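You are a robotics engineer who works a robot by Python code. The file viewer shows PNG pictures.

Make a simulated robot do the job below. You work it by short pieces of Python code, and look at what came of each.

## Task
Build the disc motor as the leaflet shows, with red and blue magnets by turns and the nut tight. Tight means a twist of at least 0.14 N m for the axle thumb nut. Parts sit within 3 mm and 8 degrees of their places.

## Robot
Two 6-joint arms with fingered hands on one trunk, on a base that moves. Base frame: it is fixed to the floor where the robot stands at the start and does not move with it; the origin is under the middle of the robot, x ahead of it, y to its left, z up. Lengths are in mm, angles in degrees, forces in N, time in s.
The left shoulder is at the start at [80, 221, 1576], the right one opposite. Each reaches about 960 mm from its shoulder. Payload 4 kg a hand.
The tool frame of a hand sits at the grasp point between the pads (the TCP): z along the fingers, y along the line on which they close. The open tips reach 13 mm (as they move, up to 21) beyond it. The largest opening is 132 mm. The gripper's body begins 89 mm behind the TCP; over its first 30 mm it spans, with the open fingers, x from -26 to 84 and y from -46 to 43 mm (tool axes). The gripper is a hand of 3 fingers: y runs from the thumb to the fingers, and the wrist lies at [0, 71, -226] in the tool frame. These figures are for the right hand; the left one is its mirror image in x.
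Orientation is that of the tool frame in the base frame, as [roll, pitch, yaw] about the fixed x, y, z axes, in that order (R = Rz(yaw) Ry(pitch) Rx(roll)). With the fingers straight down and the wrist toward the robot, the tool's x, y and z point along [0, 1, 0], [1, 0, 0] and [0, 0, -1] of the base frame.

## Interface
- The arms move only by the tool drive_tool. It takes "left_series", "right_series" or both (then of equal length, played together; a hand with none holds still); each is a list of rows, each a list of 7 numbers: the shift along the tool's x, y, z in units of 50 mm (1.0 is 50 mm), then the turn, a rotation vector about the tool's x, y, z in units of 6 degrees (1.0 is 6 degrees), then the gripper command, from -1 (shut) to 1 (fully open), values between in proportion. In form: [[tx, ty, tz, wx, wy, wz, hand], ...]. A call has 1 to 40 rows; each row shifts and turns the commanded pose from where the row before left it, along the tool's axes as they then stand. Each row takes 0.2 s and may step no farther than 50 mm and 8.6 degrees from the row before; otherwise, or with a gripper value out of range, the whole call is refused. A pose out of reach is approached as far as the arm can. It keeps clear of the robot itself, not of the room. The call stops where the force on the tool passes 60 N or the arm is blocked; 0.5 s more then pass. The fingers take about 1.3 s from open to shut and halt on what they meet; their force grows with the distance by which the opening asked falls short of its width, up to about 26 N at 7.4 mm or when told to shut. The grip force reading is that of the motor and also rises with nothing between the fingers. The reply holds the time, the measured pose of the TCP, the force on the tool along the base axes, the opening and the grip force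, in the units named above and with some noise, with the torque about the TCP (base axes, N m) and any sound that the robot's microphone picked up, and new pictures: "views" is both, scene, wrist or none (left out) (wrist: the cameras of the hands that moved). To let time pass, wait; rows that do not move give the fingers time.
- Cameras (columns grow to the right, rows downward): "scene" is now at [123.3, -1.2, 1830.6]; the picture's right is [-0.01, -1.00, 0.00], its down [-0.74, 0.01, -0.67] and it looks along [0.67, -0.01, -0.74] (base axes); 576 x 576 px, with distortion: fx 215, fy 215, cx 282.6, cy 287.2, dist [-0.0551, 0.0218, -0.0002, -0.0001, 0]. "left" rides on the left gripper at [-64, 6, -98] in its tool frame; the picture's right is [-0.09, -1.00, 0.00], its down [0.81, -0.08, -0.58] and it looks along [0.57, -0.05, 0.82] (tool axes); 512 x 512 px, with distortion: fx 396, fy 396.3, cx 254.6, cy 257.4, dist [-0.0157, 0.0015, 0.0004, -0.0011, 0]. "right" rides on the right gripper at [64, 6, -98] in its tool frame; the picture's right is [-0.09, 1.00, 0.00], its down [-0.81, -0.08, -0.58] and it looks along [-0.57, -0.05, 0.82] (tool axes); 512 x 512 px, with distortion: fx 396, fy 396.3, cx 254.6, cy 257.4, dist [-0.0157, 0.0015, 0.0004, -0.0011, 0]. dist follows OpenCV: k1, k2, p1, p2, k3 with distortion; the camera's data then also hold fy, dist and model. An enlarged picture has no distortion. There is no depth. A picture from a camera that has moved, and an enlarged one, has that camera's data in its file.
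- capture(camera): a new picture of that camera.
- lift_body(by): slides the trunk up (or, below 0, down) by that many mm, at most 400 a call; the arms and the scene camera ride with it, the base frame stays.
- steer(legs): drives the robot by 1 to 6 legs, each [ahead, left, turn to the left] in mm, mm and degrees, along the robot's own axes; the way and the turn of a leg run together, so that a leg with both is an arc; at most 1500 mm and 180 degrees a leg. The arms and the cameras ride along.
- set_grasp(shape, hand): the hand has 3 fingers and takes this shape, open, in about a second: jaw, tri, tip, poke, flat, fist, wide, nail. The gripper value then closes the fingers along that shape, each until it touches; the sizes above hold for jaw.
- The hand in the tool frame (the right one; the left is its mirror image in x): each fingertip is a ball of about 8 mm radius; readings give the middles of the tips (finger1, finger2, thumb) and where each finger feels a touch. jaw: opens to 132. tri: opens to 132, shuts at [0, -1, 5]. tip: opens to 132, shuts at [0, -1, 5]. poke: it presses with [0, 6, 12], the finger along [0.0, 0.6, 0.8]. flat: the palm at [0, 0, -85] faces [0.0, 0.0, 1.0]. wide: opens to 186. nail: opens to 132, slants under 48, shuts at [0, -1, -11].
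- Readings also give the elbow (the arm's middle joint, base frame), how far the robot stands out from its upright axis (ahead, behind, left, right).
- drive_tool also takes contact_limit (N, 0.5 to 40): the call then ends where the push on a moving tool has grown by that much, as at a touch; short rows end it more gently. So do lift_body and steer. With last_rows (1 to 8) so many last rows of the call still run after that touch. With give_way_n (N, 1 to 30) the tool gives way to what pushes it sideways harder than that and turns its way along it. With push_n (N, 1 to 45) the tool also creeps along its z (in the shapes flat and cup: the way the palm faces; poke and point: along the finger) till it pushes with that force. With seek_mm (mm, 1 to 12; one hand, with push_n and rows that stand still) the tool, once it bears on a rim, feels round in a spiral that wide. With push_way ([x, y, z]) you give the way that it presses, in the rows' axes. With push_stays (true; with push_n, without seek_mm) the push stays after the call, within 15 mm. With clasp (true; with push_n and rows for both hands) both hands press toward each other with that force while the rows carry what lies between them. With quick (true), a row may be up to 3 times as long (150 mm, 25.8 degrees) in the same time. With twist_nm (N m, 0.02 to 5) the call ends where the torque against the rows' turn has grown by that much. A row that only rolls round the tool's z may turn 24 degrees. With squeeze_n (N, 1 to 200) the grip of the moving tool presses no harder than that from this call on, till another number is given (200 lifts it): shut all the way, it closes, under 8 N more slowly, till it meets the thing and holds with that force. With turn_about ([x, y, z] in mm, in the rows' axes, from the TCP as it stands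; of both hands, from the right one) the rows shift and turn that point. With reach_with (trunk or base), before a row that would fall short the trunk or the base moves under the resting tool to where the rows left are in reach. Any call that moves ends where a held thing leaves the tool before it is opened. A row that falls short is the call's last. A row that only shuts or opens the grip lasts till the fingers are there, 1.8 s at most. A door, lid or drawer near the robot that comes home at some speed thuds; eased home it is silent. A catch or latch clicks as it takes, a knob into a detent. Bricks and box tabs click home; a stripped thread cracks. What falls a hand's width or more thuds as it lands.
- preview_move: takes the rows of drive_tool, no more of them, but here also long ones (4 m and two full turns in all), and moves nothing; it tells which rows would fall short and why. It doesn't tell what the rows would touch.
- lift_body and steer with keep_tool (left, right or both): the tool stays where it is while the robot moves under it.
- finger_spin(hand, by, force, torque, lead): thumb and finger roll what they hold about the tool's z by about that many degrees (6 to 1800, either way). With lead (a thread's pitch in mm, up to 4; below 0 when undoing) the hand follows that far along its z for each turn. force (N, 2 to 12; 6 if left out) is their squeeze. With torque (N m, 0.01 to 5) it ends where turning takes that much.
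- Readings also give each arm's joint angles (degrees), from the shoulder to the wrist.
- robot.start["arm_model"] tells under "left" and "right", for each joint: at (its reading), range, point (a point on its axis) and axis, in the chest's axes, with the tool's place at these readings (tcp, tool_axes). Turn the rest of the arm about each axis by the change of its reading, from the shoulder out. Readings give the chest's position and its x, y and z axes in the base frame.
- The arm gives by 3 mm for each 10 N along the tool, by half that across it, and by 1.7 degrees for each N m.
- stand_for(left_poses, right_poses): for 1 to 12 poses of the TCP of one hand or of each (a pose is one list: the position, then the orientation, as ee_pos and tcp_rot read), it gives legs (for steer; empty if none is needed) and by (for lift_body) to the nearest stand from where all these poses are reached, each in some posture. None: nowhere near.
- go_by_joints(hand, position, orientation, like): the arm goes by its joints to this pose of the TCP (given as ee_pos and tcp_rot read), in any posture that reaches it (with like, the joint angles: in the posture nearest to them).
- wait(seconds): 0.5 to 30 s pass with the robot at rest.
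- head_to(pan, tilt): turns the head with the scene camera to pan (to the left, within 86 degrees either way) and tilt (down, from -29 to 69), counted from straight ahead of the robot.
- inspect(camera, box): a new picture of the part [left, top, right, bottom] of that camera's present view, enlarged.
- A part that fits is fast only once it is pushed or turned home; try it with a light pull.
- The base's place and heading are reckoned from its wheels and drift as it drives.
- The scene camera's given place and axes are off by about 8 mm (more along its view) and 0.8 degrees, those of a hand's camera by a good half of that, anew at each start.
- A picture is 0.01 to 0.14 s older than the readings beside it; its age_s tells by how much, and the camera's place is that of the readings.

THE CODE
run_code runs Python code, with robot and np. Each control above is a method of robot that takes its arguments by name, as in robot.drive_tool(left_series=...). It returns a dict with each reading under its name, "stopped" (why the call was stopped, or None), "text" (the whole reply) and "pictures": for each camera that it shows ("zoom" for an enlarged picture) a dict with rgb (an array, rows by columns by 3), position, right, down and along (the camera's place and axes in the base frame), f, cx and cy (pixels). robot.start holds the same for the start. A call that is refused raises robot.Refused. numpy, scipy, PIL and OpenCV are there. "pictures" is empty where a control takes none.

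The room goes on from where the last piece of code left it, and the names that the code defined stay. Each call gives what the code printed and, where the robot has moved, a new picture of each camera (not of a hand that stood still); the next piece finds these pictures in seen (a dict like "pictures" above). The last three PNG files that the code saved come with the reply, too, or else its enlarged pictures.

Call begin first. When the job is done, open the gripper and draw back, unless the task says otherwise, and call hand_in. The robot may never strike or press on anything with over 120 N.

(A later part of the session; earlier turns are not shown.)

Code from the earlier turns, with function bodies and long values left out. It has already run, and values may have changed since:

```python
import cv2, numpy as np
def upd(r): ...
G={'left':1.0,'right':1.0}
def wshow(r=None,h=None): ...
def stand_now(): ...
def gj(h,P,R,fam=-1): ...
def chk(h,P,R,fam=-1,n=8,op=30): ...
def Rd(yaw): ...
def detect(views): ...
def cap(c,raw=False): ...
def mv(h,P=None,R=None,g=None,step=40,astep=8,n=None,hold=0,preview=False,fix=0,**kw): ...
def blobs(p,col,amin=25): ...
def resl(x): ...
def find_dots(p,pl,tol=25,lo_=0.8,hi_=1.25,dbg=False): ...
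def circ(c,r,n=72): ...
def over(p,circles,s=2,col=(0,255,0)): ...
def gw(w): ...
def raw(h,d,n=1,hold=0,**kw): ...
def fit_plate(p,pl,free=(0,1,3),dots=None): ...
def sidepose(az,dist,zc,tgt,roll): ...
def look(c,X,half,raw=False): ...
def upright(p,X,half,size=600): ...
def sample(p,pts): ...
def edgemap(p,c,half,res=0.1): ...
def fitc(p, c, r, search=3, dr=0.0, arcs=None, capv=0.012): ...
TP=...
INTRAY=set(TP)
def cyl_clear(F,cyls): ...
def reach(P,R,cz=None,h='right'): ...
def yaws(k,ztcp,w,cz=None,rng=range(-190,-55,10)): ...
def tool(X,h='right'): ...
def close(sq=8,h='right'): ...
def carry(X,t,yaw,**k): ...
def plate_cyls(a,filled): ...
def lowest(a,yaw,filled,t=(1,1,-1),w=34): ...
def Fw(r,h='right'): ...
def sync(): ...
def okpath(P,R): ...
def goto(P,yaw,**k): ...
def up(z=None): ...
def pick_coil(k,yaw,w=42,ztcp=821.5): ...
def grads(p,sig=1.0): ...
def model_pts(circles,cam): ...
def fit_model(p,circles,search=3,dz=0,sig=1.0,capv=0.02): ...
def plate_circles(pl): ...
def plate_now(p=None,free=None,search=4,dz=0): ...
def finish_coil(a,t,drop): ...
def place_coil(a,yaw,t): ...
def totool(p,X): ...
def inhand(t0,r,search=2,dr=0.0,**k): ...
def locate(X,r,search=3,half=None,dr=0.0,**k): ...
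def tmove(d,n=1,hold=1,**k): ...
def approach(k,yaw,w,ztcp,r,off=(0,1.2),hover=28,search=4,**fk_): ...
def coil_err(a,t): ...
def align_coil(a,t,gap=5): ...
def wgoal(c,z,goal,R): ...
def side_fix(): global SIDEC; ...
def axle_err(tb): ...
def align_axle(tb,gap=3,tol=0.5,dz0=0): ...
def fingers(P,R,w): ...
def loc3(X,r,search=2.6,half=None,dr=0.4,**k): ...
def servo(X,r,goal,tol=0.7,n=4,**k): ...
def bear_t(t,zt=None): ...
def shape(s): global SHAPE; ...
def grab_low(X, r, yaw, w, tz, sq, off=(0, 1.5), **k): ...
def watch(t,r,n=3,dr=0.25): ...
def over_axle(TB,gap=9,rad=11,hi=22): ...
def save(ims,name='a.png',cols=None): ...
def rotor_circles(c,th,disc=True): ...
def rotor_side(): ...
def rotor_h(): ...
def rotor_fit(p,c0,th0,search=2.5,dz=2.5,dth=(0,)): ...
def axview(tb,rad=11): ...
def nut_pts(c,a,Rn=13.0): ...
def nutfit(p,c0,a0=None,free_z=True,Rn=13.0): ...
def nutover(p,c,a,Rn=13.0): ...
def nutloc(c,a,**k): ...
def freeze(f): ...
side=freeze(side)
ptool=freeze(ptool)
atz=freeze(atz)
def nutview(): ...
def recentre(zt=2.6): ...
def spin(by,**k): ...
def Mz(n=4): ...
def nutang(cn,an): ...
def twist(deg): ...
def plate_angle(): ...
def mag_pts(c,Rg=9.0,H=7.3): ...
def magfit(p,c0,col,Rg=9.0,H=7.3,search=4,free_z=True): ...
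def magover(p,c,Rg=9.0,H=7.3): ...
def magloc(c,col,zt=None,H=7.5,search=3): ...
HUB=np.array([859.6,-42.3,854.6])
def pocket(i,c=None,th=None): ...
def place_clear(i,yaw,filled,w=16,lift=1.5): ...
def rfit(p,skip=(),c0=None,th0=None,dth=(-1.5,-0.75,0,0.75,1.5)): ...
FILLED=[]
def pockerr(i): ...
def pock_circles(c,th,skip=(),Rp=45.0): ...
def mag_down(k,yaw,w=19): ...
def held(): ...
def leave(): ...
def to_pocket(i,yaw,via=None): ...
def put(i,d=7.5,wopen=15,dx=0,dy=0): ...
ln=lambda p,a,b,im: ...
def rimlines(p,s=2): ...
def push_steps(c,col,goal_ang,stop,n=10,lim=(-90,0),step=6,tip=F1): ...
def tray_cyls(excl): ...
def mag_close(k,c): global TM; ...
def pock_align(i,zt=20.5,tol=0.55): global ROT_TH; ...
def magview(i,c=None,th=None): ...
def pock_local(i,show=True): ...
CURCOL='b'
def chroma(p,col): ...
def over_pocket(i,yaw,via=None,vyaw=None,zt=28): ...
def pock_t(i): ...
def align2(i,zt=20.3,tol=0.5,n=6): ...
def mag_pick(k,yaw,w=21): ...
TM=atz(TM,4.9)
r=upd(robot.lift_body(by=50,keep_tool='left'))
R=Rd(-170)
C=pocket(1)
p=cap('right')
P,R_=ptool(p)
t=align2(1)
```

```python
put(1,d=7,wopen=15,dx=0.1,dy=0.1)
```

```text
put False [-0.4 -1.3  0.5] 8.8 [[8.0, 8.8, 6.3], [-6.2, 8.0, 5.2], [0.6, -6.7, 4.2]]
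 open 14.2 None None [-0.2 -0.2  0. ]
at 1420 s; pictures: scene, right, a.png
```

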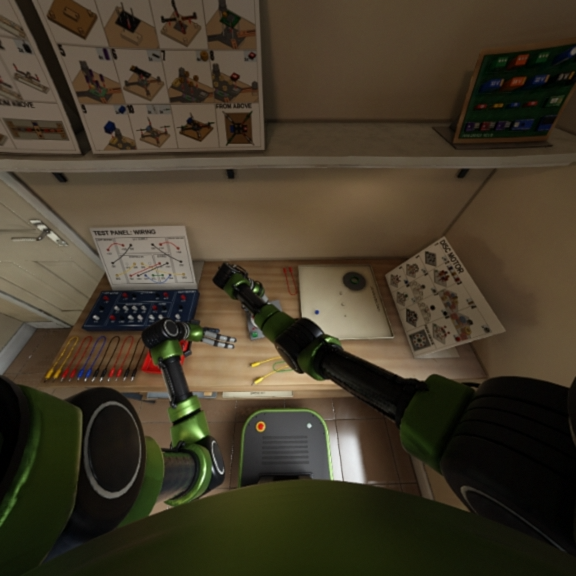

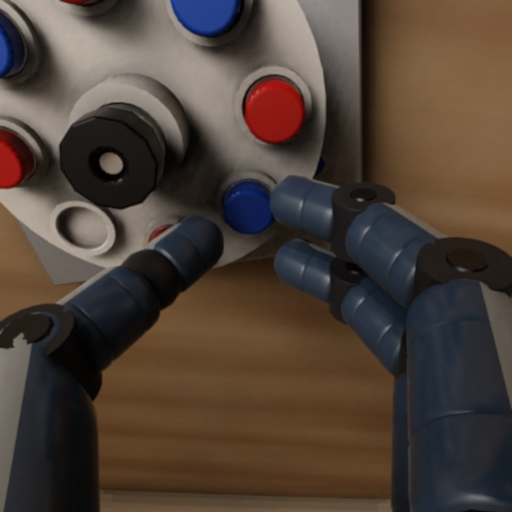

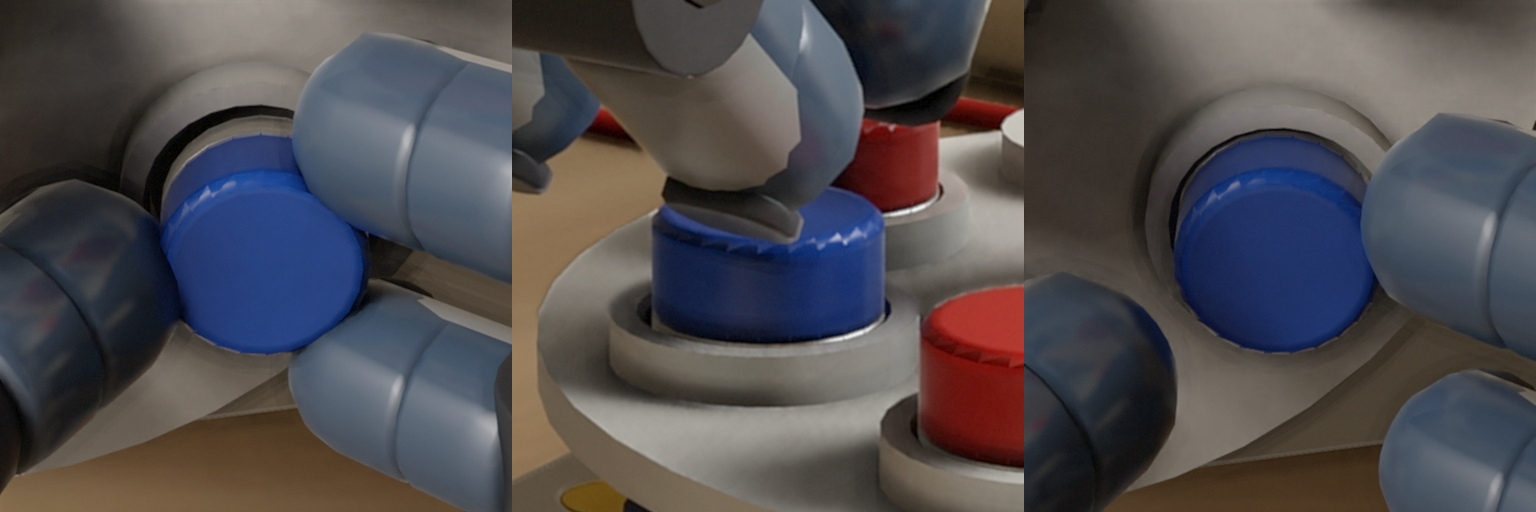

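```python
raw('right',[0,0,45],n=3);goto([900,-200,930],-140);goto([860,-320,1000],-125)
Pn=np.array([870,-300,1000.]);print(reach(Pn,Rd(-40)))
r=gj('right',Pn,Rd(-40));print(r['stopped']);wshow()
S7=1
def okpath(P,R):
    c=chk('right',P,R,n=10);return None not in c and all(x[3]*S7>0 for x in c)
print(chk('right',np.array(TP['b4'])+[0,0,60],Rd(-20)))
```

```text
[  1.4  14.1   0.  111.6  30.6 -97.2 140.1]
None

 left P [744.5 105.1 898.3] rpy [138.4 -29.6 -20.7] F [ 0.9  0.4 -0.4] M [-0.01, 0.02, -0.01] w 130.6 gf 0.0 q [26, -11, 0, 116, 22, -85, -135]
 right P [ 870.  -299.3 1000. ] rpy [179.9  -0.1 -40.1] F [-0.2 -0.6  0.1] M [0.03, 0.02, -0.01] w 15.2 gf 0.1 q [1, 14, 0, 113, 30, -98, 140]
[[109, 31, -96, 137], [107, 32, -94, 134], [105, 33, -93, 131], [102, 34, -92, 128], [99, 35, -91, 125], [96, 36, -90, 121], [93, 36, -89, 118], [90, 37, -88, 115]]
at 1432 s; pictures: scene, right
```

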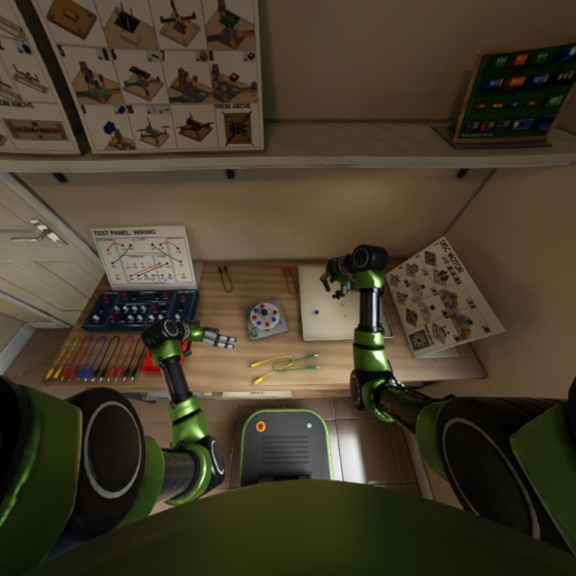

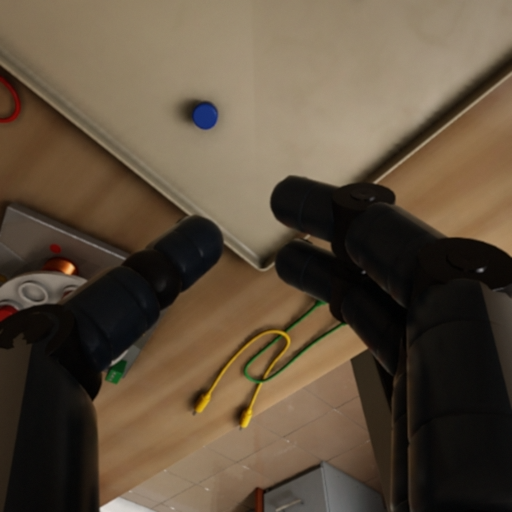

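```python
ok=mag_pick('b4',-15)
print(chk('right',[890,-200,912],Rd(0)),reach(pocket(7)+[0,0,62],Rd(19)),reach(pocket(7)+[0,0,14],Rd(19)))
```

```text
mag [ 884.9 -267.8  811.5] 0.78 t [-3.6  1.8 28. ] free z 28.0
  mag [ 883.3 -268.2  811.7] 0.73 t [-0.7  1.2 21.2] free z 21.2
  mag [ 885.4 -268.   812.7] 0.76 t [0.7 2.4 8.8] free z 8.8
floor True None
  mag [ 885.9 -268.   811.7] 0.75 t [0.3 2.3 6.2] free z 6.2
closed None 8.6 2.7 [[7.0, 9.3, 4.9], [-5.8, 7.0, 4.8], [0.2, -6.9, 4.2]]
  mag [ 887.5 -266.9  817.5] 0.54 t [-0.4  0.9  6.7] free z 6.7
  w 8.6 2.5 [[7.7, 9.0, 5.0], [-6.5, 7.5, 5.1], [-0.6, -5.6, 3.8]]
  mag [ 887.2 -266.8  817.2] 0.53 t [-0.6  0.8  7. ] free z 7.0
  w 9.1 3.0 [[6.8, 9.3, 4.8], [-5.5, 6.3, 5.5], [0.6, -6.6, 3.8]]
TM [-0.2  0.8  6.4] True
[[83, 38, -86, 106], [84, 39, -88, 106], [85, 39, -90, 106], [86, 39, -91, 107], [86, 39, -93, 107], [87, 39, -95, 107], [88, 40, -97, 107], [88, 40, -98, 108]] [-22.   30.1   0.   70.3  40.2 -96.4  98.9] [-22.   30.    0.   62.4  39.9 -90.3  93.8]
at 1444 s; pictures: scene, right, a.png
```

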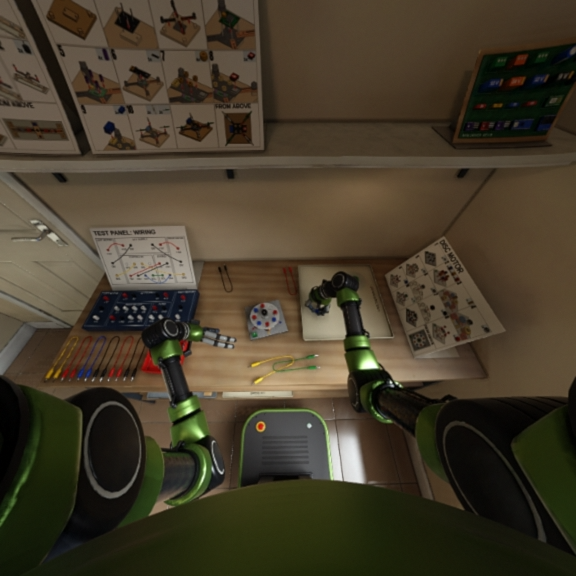

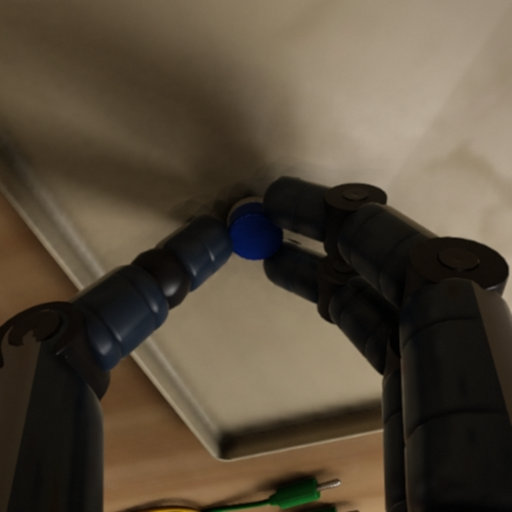

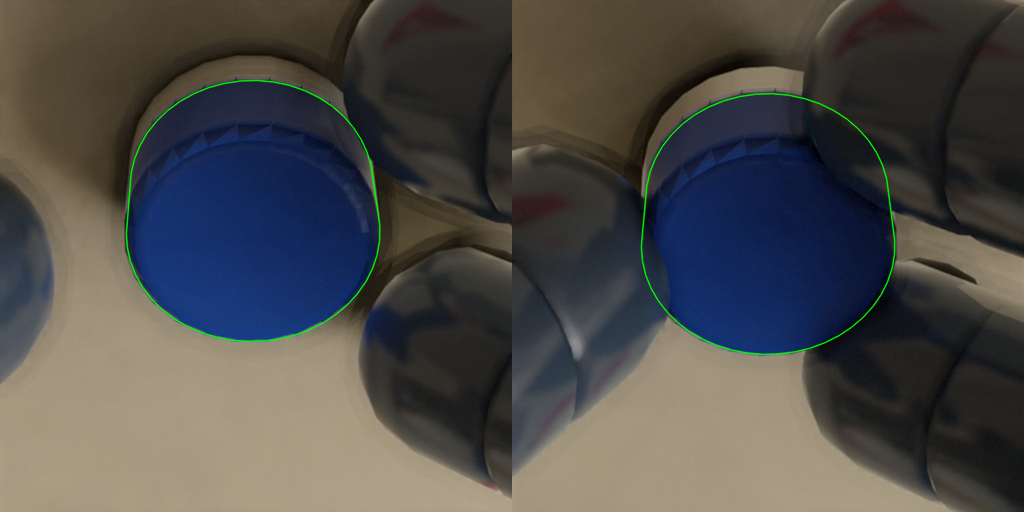

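```python
TM=atz(TM,5.2);print(TM);INTRAY.discard('b4')
over_pocket(7,19,via=[890,-200,912],vyaw=1);wshow()
t=align2(7)
```

```text
[0.5 0.9 5.2]
  mag [898.2 -64.3 867.1] 0.49 t [-0.1  0.7  6. ] free z 6.0
[0.4 0.7 5.2]

 left P [744.5 106.2 898. ] rpy [138.3 -29.6 -20.6] F [-0.5  0.4  0.8] M [-0.01, -0.03, 0.01] w 130.6 gf 0.1 q [26, -11, 0, 116, 22, -85, -135]
 right P [898.3 -63.6 873.5] rpy [179.8  -0.2  19.3] F [-0.4  0.5 -0.2] M [0.02, -0.01, -0.01] w 9.8 gf 3.1 q [-22, 29, 0, 67, 40, -93, 96]
  pocket [896.  -63.7 844.2] 0.55 nut [857.9 -40.1 873.3] 0.24 radius 44.8 tool [-2.  -0.7 28.9] err [-2.5 -1.3]
  pocket [898.4 -64.1 844.2] 0.54 nut [859.6 -40.6 871.9] 0.25 radius 45.4 tool [ 1.5  0.5 18.3] err [ 1.  -0.2]
  pocket [897.2 -65.3 844.2] 0.53 nut [859.4 -41.6 872.8] 0.23 radius 44.5 tool [ 0.8 -0.3 19.6] err [ 0.3 -0.9]
  pocket [897.5 -64.1 844.2] 0.51 nut [859.5 -40.7 873.1] 0.27 radius 44.7 tool [ 0.   0.5 22.4] err [-0.5 -0.2]
  pocket [896.4 -63.8 844.2] 0.52 nut [857.8 -40.3 872.4] 0.29 radius 45.1 tool [ 0.3  0.4 20.1] err [-0.2 -0.2]
at 1456 s; pictures: scene, right, a.png
```

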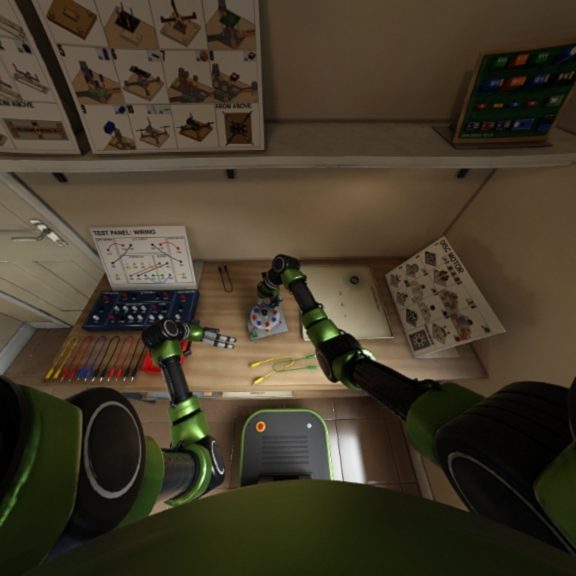

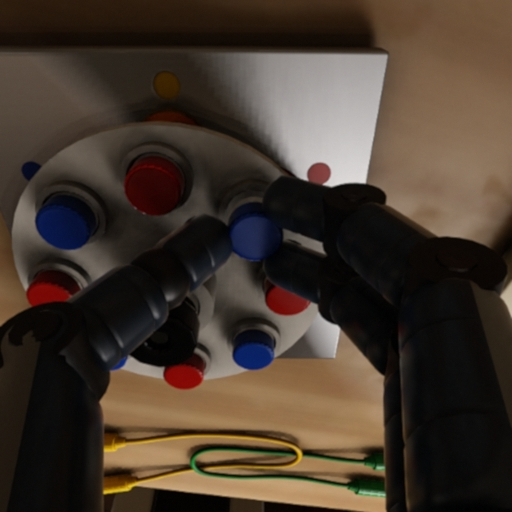

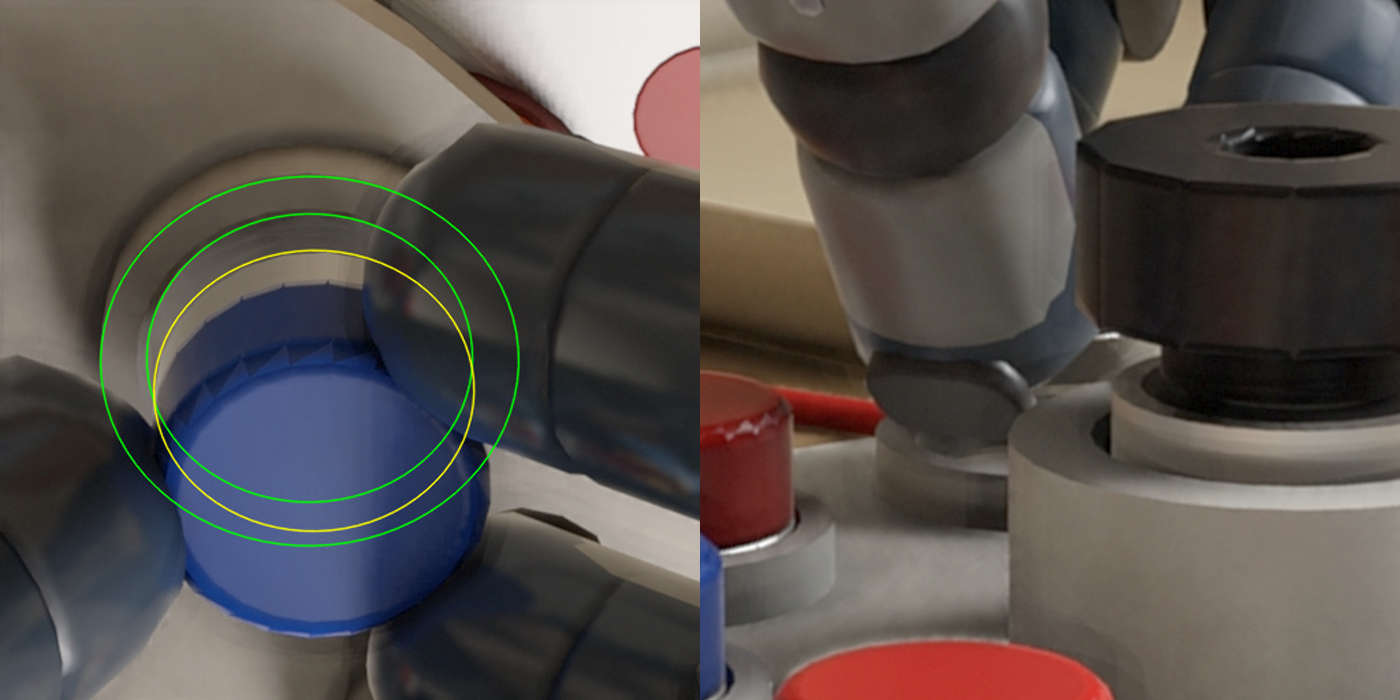

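```python
r=tmove([-0.1,-0.2,5.8],n=9,hold=1,contact_limit=1.5);print('put',bool(r['stopped']),Fw(r),r['right_grip_width'],r.get('right_touch'))
t,Cl,z=pock_t(7);P,R=ptool(z)
save([over(z,[],1),over(z,[(Cl,12),(Cl-[0,0,.8],9.4),(P+R@(TM+[0,0,11.5]),9,(255,255,0))],1),over(side(Cl+[0,0,6],24,700),[],1)])
```

```text
put False [-0.7  0.5  0.5] 9.3 [[6.7, 8.8, 5.5], [-6.7, 8.1, 8.1], [-0.3, -7.3, 4.0]]
  pocket [898.9 -64.1 844.2] 0.55 nut [858.8 -40.8 872.3] 0.32 radius 46.4 tool [ 1.6  1.6 14.3] err [1.1 1. ]
at 1458 s; pictures: scene, right, a.png
```

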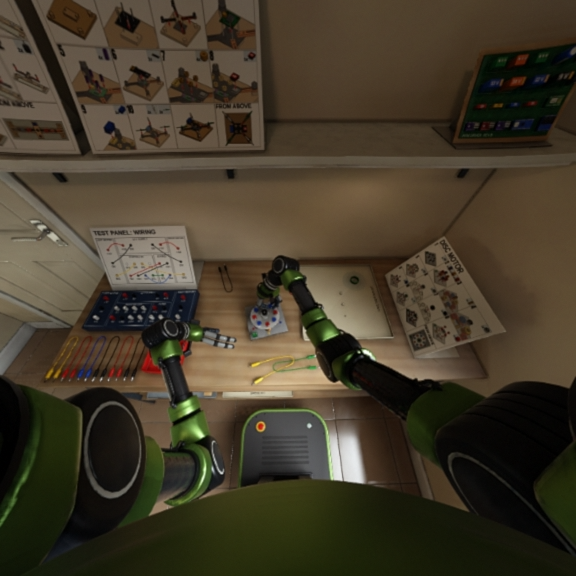

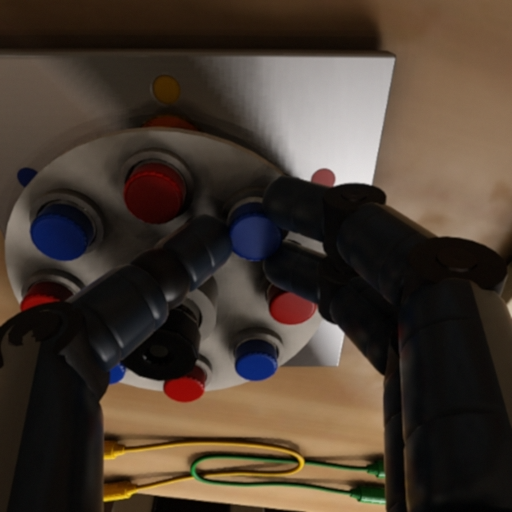

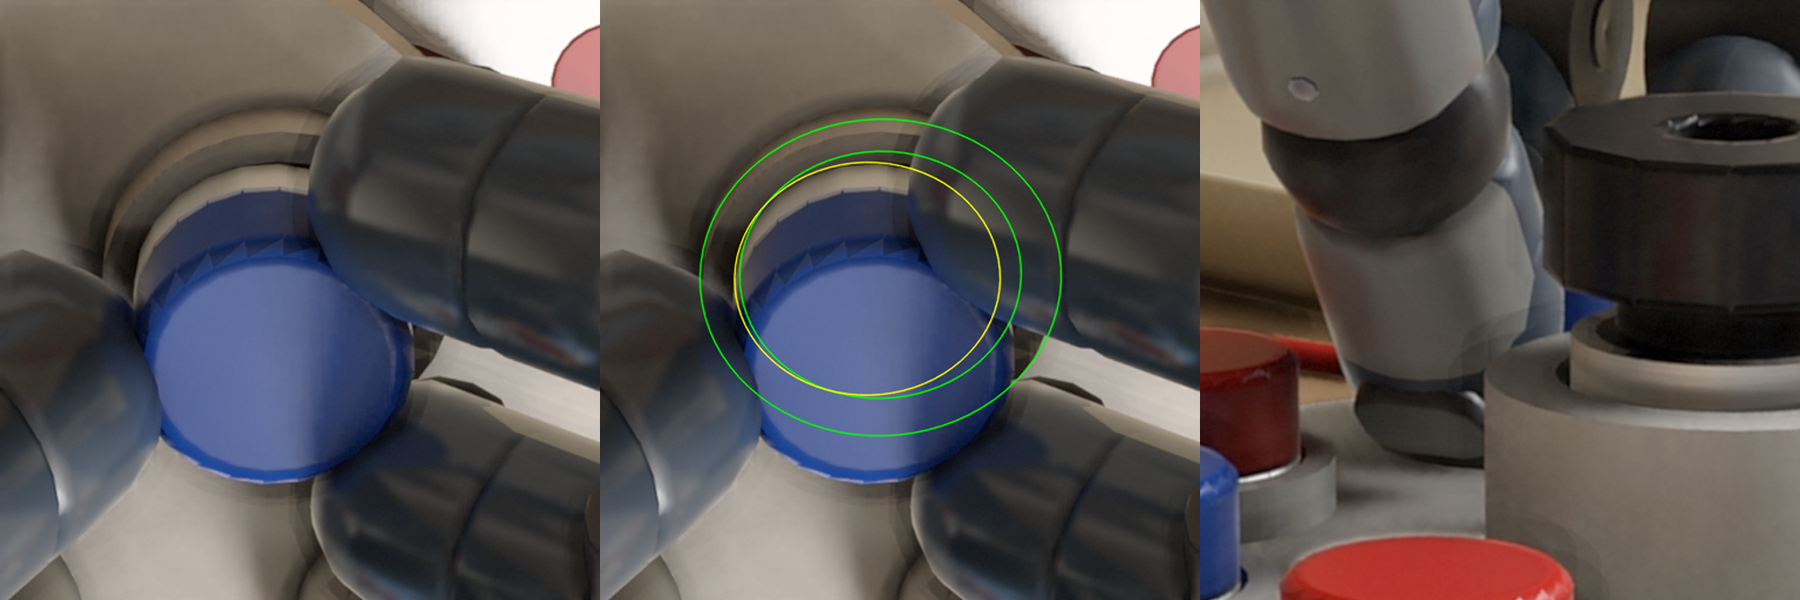

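```python
r=tmove([0,1.0,0.2],n=2,hold=2);print(Fw(r),r['right_grip_width'],r.get('right_touch'))
t,Cl,z=pock_t(7);P,R=ptool(z)
save([over(z,[],2),over(side(Cl+[0,0,6],40,700),[],1)])
```

```text
[-0.8  0.4  1. ] 9.3 [[6.8, 9.1, 5.0], [-6.8, 8.3, 7.6], [0.1, -7.0, 4.1]]
  pocket [898.3 -64.6 844.2] 0.53 nut [858.4 -41.  871.4] 0.31 radius 46.4 tool [ 0.6  0.4 13.3] err [ 0.1 -0.3]
at 1459 s; pictures: scene, a.png
```

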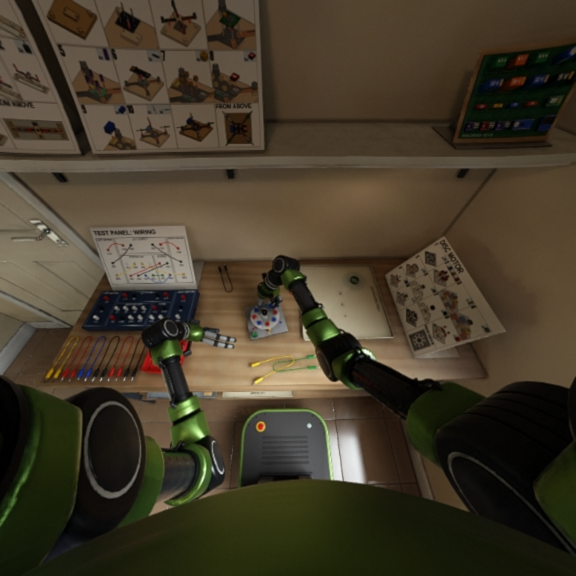

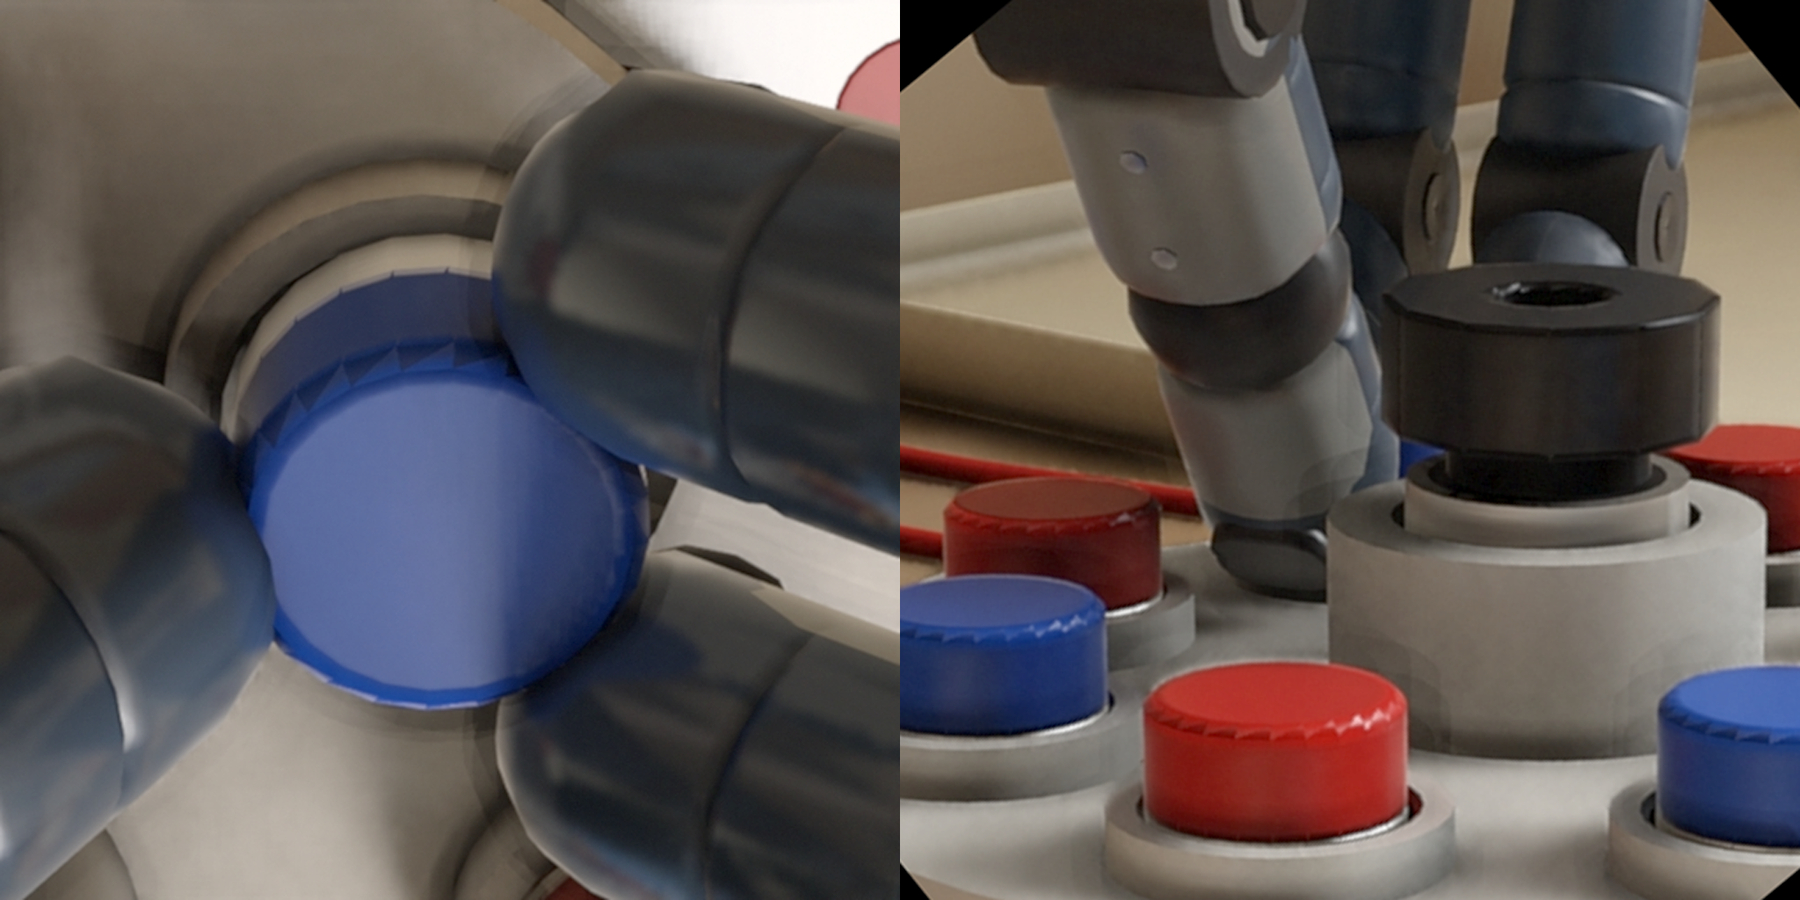

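```python
tmove([-0.3,0,0],hold=2)
r=mv('right',g=gw(15),n=1,hold=2);print(' open',r['right_grip_width'],r.get('sound'),r.get('right_touch'),Fw(r))
tmove([0,0,-14],n=3,hold=1);FILLED.append(7)
C=pocket(7);z=look('right',C+[0,0,6],22)
raw('right',[0,0,45],n=3);mv('right',g=gw(60),n=1);goto([*(HUB[:2]+[-10,0]),935],5,hold=2)
p=cap('right');c,th,sc=rfit(p,FILLED);print(c,th,sc)
save([over(z,[],1),over(look('right',HUB,70),[],2),over(side(HUB-[0,0,8],65,1024),[],1)])
```

```text
open 13.3 None None [-0.4  0.4  0.4]
[860.7 -41.8 853.5] 14.60768234992754 0.6971872545782699
at 1466 s; pictures: scene, right, a.png
```

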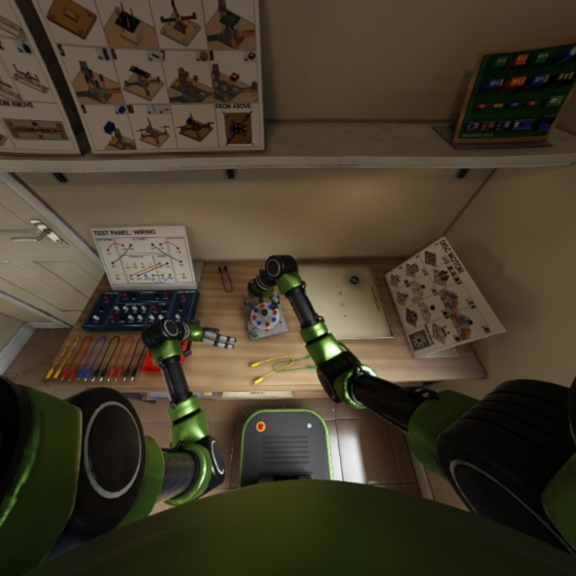

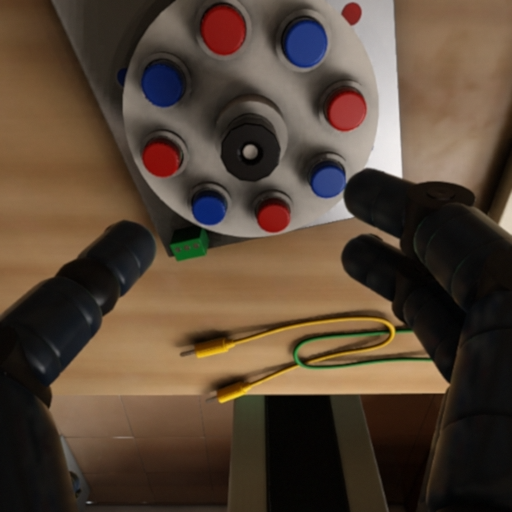

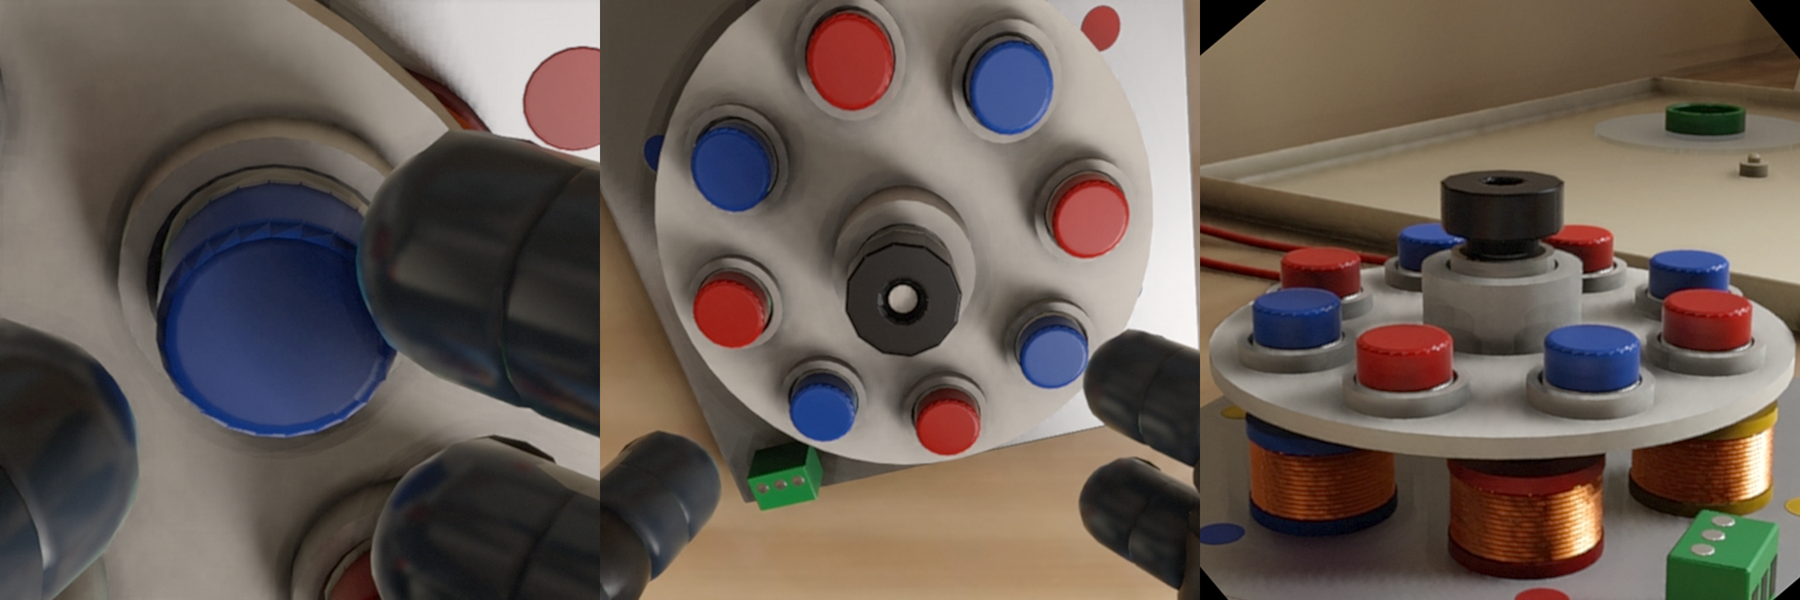

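```python
ROT_TH=14.3
im0=over(side(pocket(7)+[0,0,4],20,600),[],1)
goto([870,-200,960],-10);goto([870,-300,1000],-40)
r=gj('right',[860,-320,1000],Rd(-125));S7=-1;wshow()
r=upd(robot.lift_body(by=-50,keep_tool='left'));print(r['stopped'],stand_now());sync()
X=np.array([*TP['cover'][:2],814.])
print([(y,None if reach(X+[0,0,5],Rd(y)) is None else reach(X+[0,0,5],Rd(y)).round().astype(int)[3:].tolist()) for y in range(-170,-100,10)])
mv('right',g=gw(56),n=1);goto([1000,-440,900],-135);goto(X+[0,0,45],-138,hold=3)
z=look('right',X,32)
save([im0,over(z,[(X,20)],1),over(side(X-[0,0,4],30,600),[],1)])
```

```text
left P [744.6 105.7 898.1] rpy [138.4 -29.6 -20.7] F [-0.3  0.4  0.7] M [-0.03, -0.02, -0.01] w 130.6 gf 0.1 q [26, -11, 0, 116, 22, -85, -135]
 right P [ 859.7 -319.7 1000. ] rpy [-180.    -0.1 -124.9] F [-0.6 -0.2 -0.1] M [-0.01, 0.03, 0.0] w 59.7 gf 0.1 q [-9, 11, 0, 116, -26, -95, -146]
None (318.1650484527825, -119.94582920234693, -0.30000000000000426, 1360.6)
[(-170, None), (-160, [24, -40, -63, -101]), (-150, [34, -36, -60, -114]), (-140, [40, -31, -57, -126]), (-130, [44, -25, -53, -139]), (-120, [47, -17, -50, -153]), (-110, [48, -8, -49, -167])]
at 1483 s; pictures: scene, right, a.png
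```

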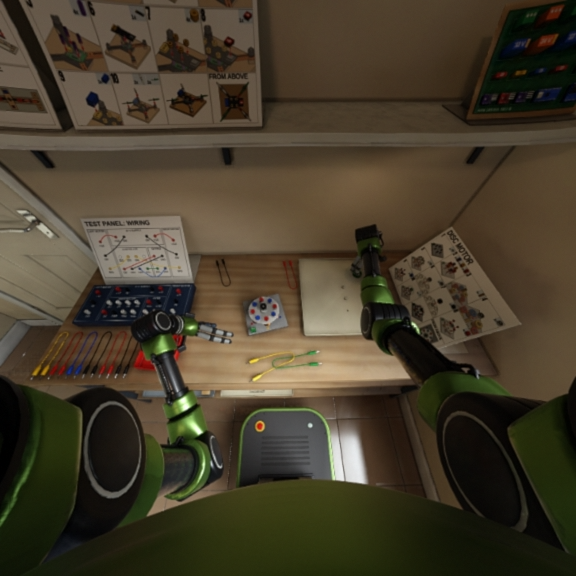

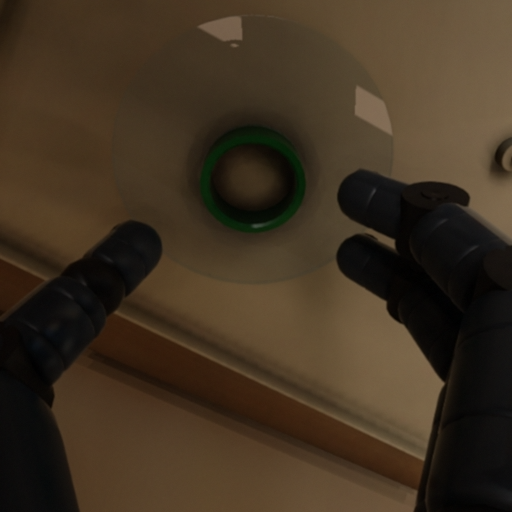

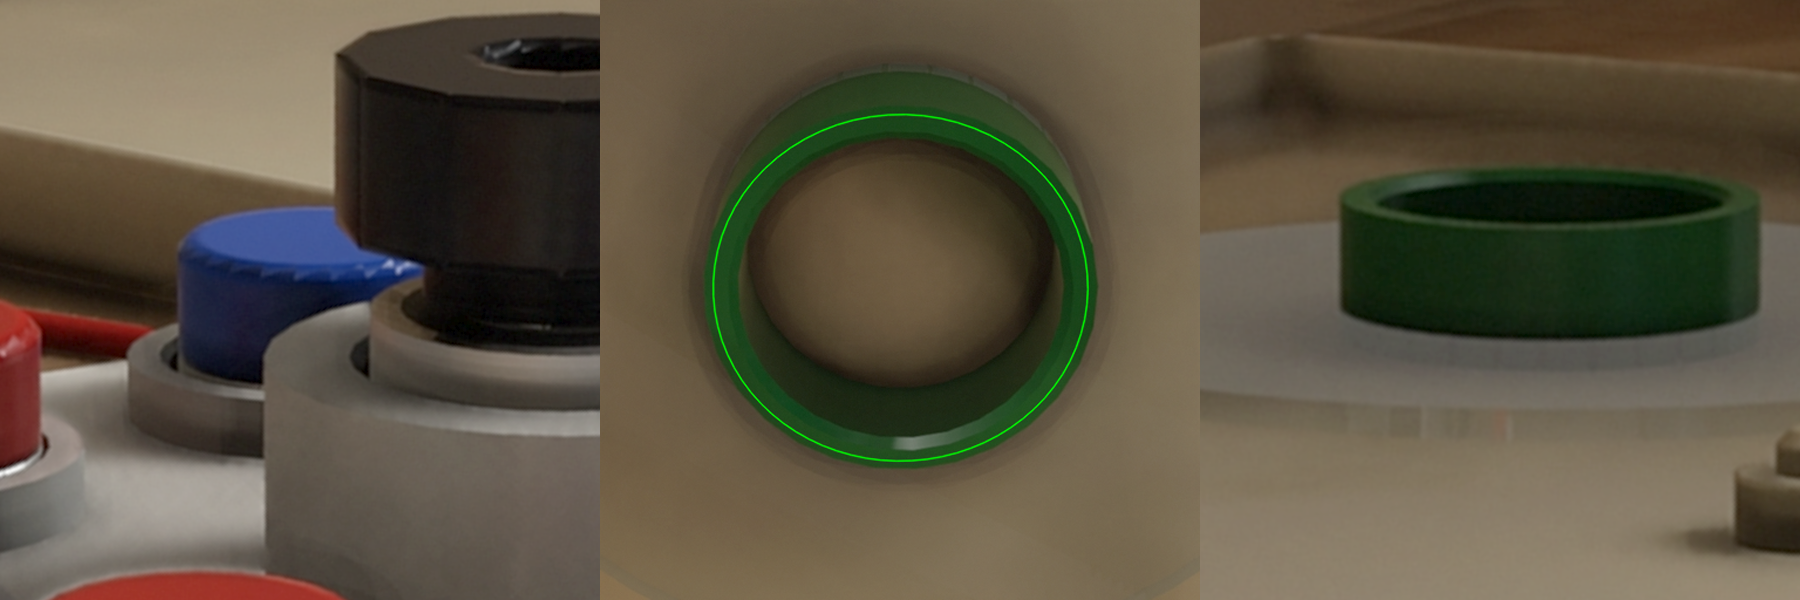

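```python
def ring_circles(c):
    return [(c,21),(c,18.5),(c-[0,0,1],17.45),(c-[0,0,11],21,'near'),(c-[0,0,14],17.45,'far')]
def ringloc(c,search=3):
    z=look('right',c,32);d,sc,med=fit_model(z,ring_circles(np.array(c,float)),search,3,sig=1.2,capv=0.006);c=c+d;t=totool(z,c);print('  ring',c,round(sc,2),round(med,2),'t',t);return c,t,z,sc
rov=lambda z,c,s=1:over(z,[x[:2] for x in ring_circles(c)],s)
c,t,z,sc=ringloc(X+[0,0,2]);im0=rov(z,c,2)
mv('right',g=gw(50),n=1)
tmove([t[0],t[1]-0.8,t[2]-20],n=3,hold=3)
c,t,z,sc=ringloc(c)
save([im0,rov(z,c,2)])
```

```text
ring [1060.5 -474.5  813.9] 0.92 0.39 t [-0.3  0.4 44.7]
  ring [1060.8 -475.   816.3] 0.9 0.36 t [ 1.   1.9 19.2]
at 1486 s; pictures: scene, right, a.png
```

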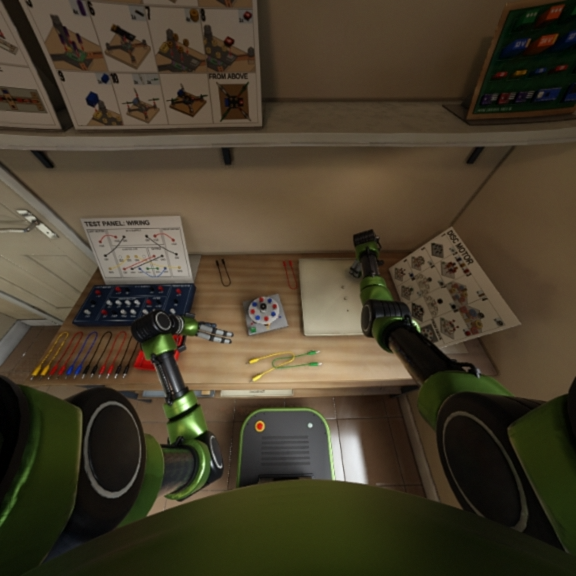

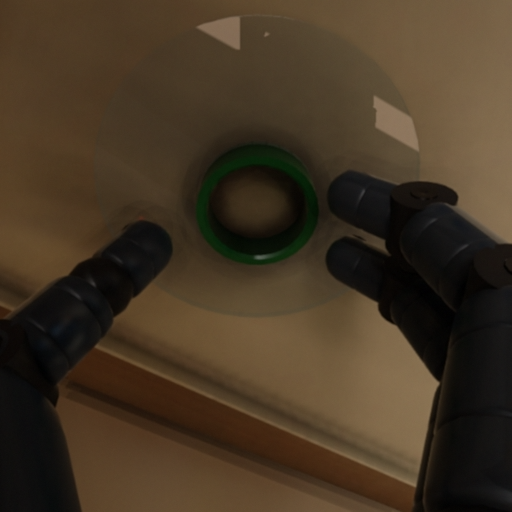

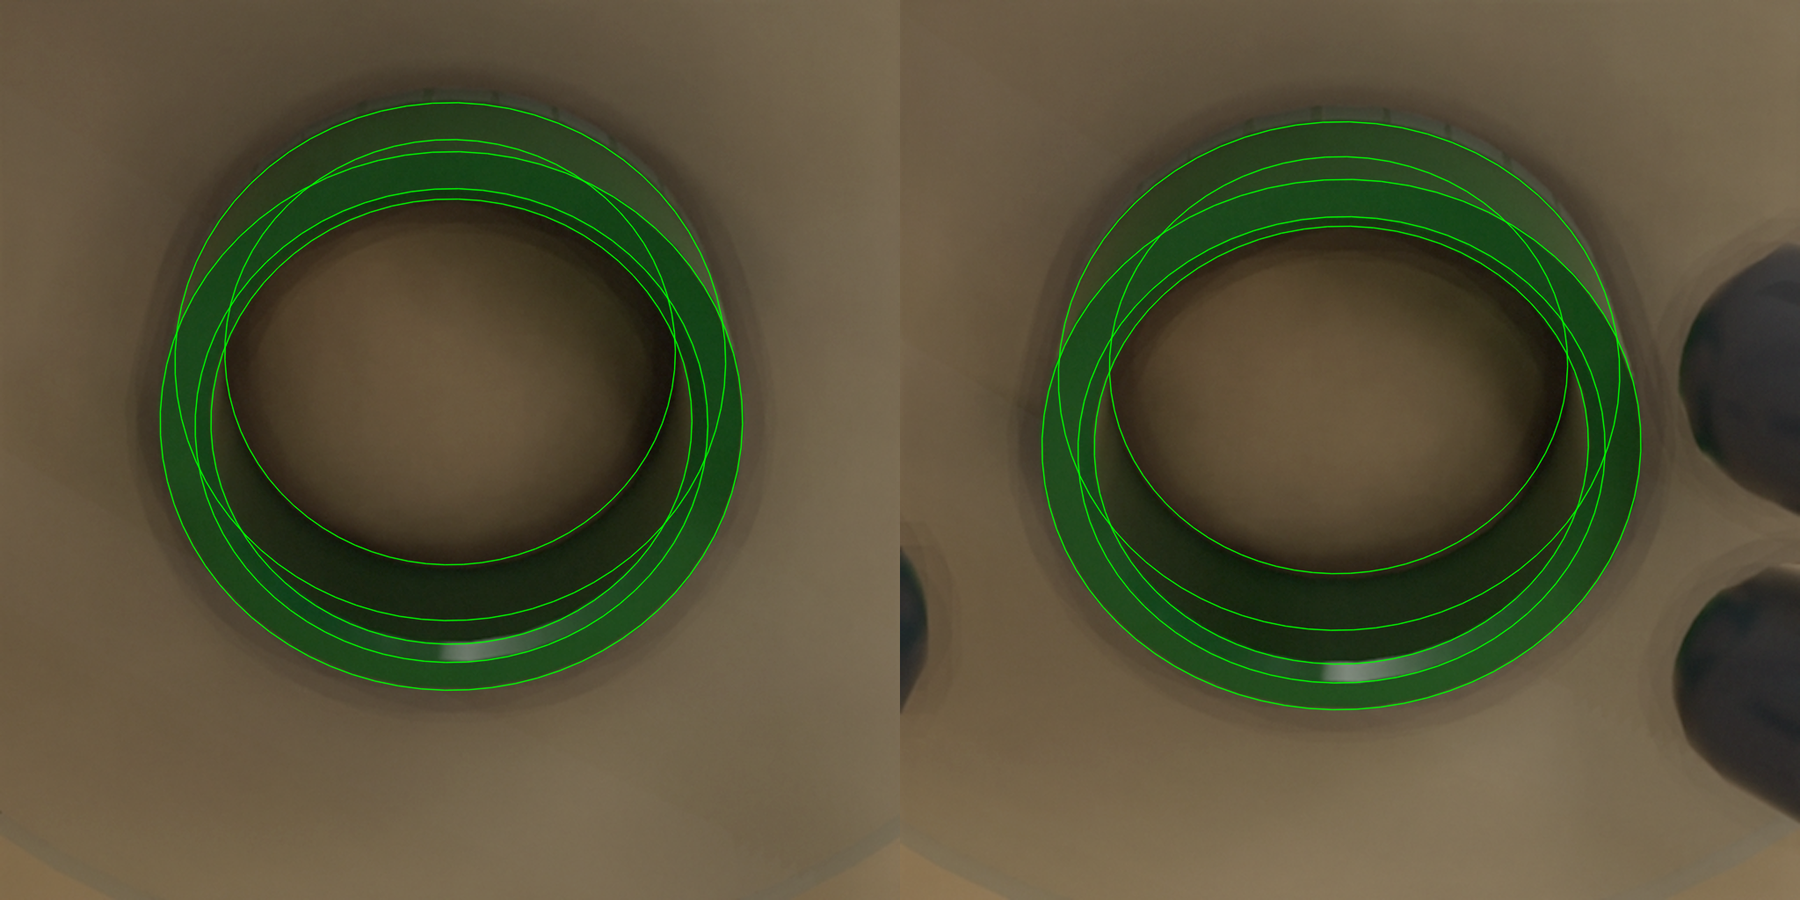

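```python
tmove([t[0],t[1]-0.8,t[2]-8.5],n=3,hold=3);c,t,z,sc=ringloc(c)
if np.hypot(t[0],t[1]-0.8)>0.8: tmove([t[0],t[1]-0.8,0],hold=2)
r_=tmove([0,0,7],n=9,hold=0,contact_limit=2.0);print('disc',bool(r_['stopped']),r_.get('right_touch'))
c,t,z,sc=ringloc(c)
if np.hypot(t[0],t[1]-0.8)>1.1:
    tmove([t[0],t[1]-0.8,-0.5],hold=3);c,t,z,sc=ringloc(c)
G['right']=-1
r=upd(robot.drive_tool(right_series=[[0,0,0,0,0,0,-1]]*2,squeeze_n=4,push_n=1.5));print('closed',r['stopped'],r['right_grip_width'],r['right_finger_force'],r.get('right_touch'))
c,t,z,sc=ringloc(c)
raw('right',[0,0,6],n=4,hold=1)
for n in range(3):
    r=upd(robot.wait(seconds=2));p=cap('right');P,R=ptool(p);c,t,z,sc=ringloc(P+R@t,2);print('  w',r['right_grip_width'],r['right_finger_force'],r.get('right_touch'),Fw(r))
save([rov(z,c,1),over(side(c-[0,0,8],70,900),[],1)])
```

```text
ring [1060.6 -476.4  815.1] 0.9 0.36 t [ 0.2 -1.2  8.1]
disc True [[10.5, 33.4, 14.3], None, None]
  ring [1059.7 -475.   814.6] 0.9 0.35 t [1.  1.7 6. ]
  ring [1060.2 -476.2  815.9] 0.9 0.35 t [1.  0.3 5.9]
closed None 36.7 4.2 [[11.2, 24.6, 9.8], [-9.1, 18.5, 4.9], [0.7, -21.0, 6.1]]
  ring [1060.6 -476.5  816. ] 0.82 0.35 t [ 1.1 -0.1  5.7]
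  ring [1060.1 -478.3  820.4] 0.8 0.33 t [1.2 0.  5.5]
  w 36.7 4.0 [[10.6, 19.3, 5.2], [-9.2, 18.8, 5.6], [0.4, -18.5, 3.6]] [ 0.   0.1 -0.1]
  ring [1060.2 -478.3  820.2] 0.81 0.34 t [ 1.1 -0.1  5.7]
  w 36.7 4.0 [[11.5, 19.9, 5.5], [-8.6, 18.4, 5.9], [-0.2, -18.7, 3.6]] [-0.1 -0.  -0.2]
  ring [1060.  -478.3  820.4] 0.79 0.33 t [1.3 0.1 5.5]
  w 36.7 3.9 [[11.2, 19.9, 5.0], [-9.3, 18.8, 5.0], [1.1, -19.7, 3.9]] [ 0.3  0.1 -0.3]
at 1500 s; pictures: scene, right, a.png
```

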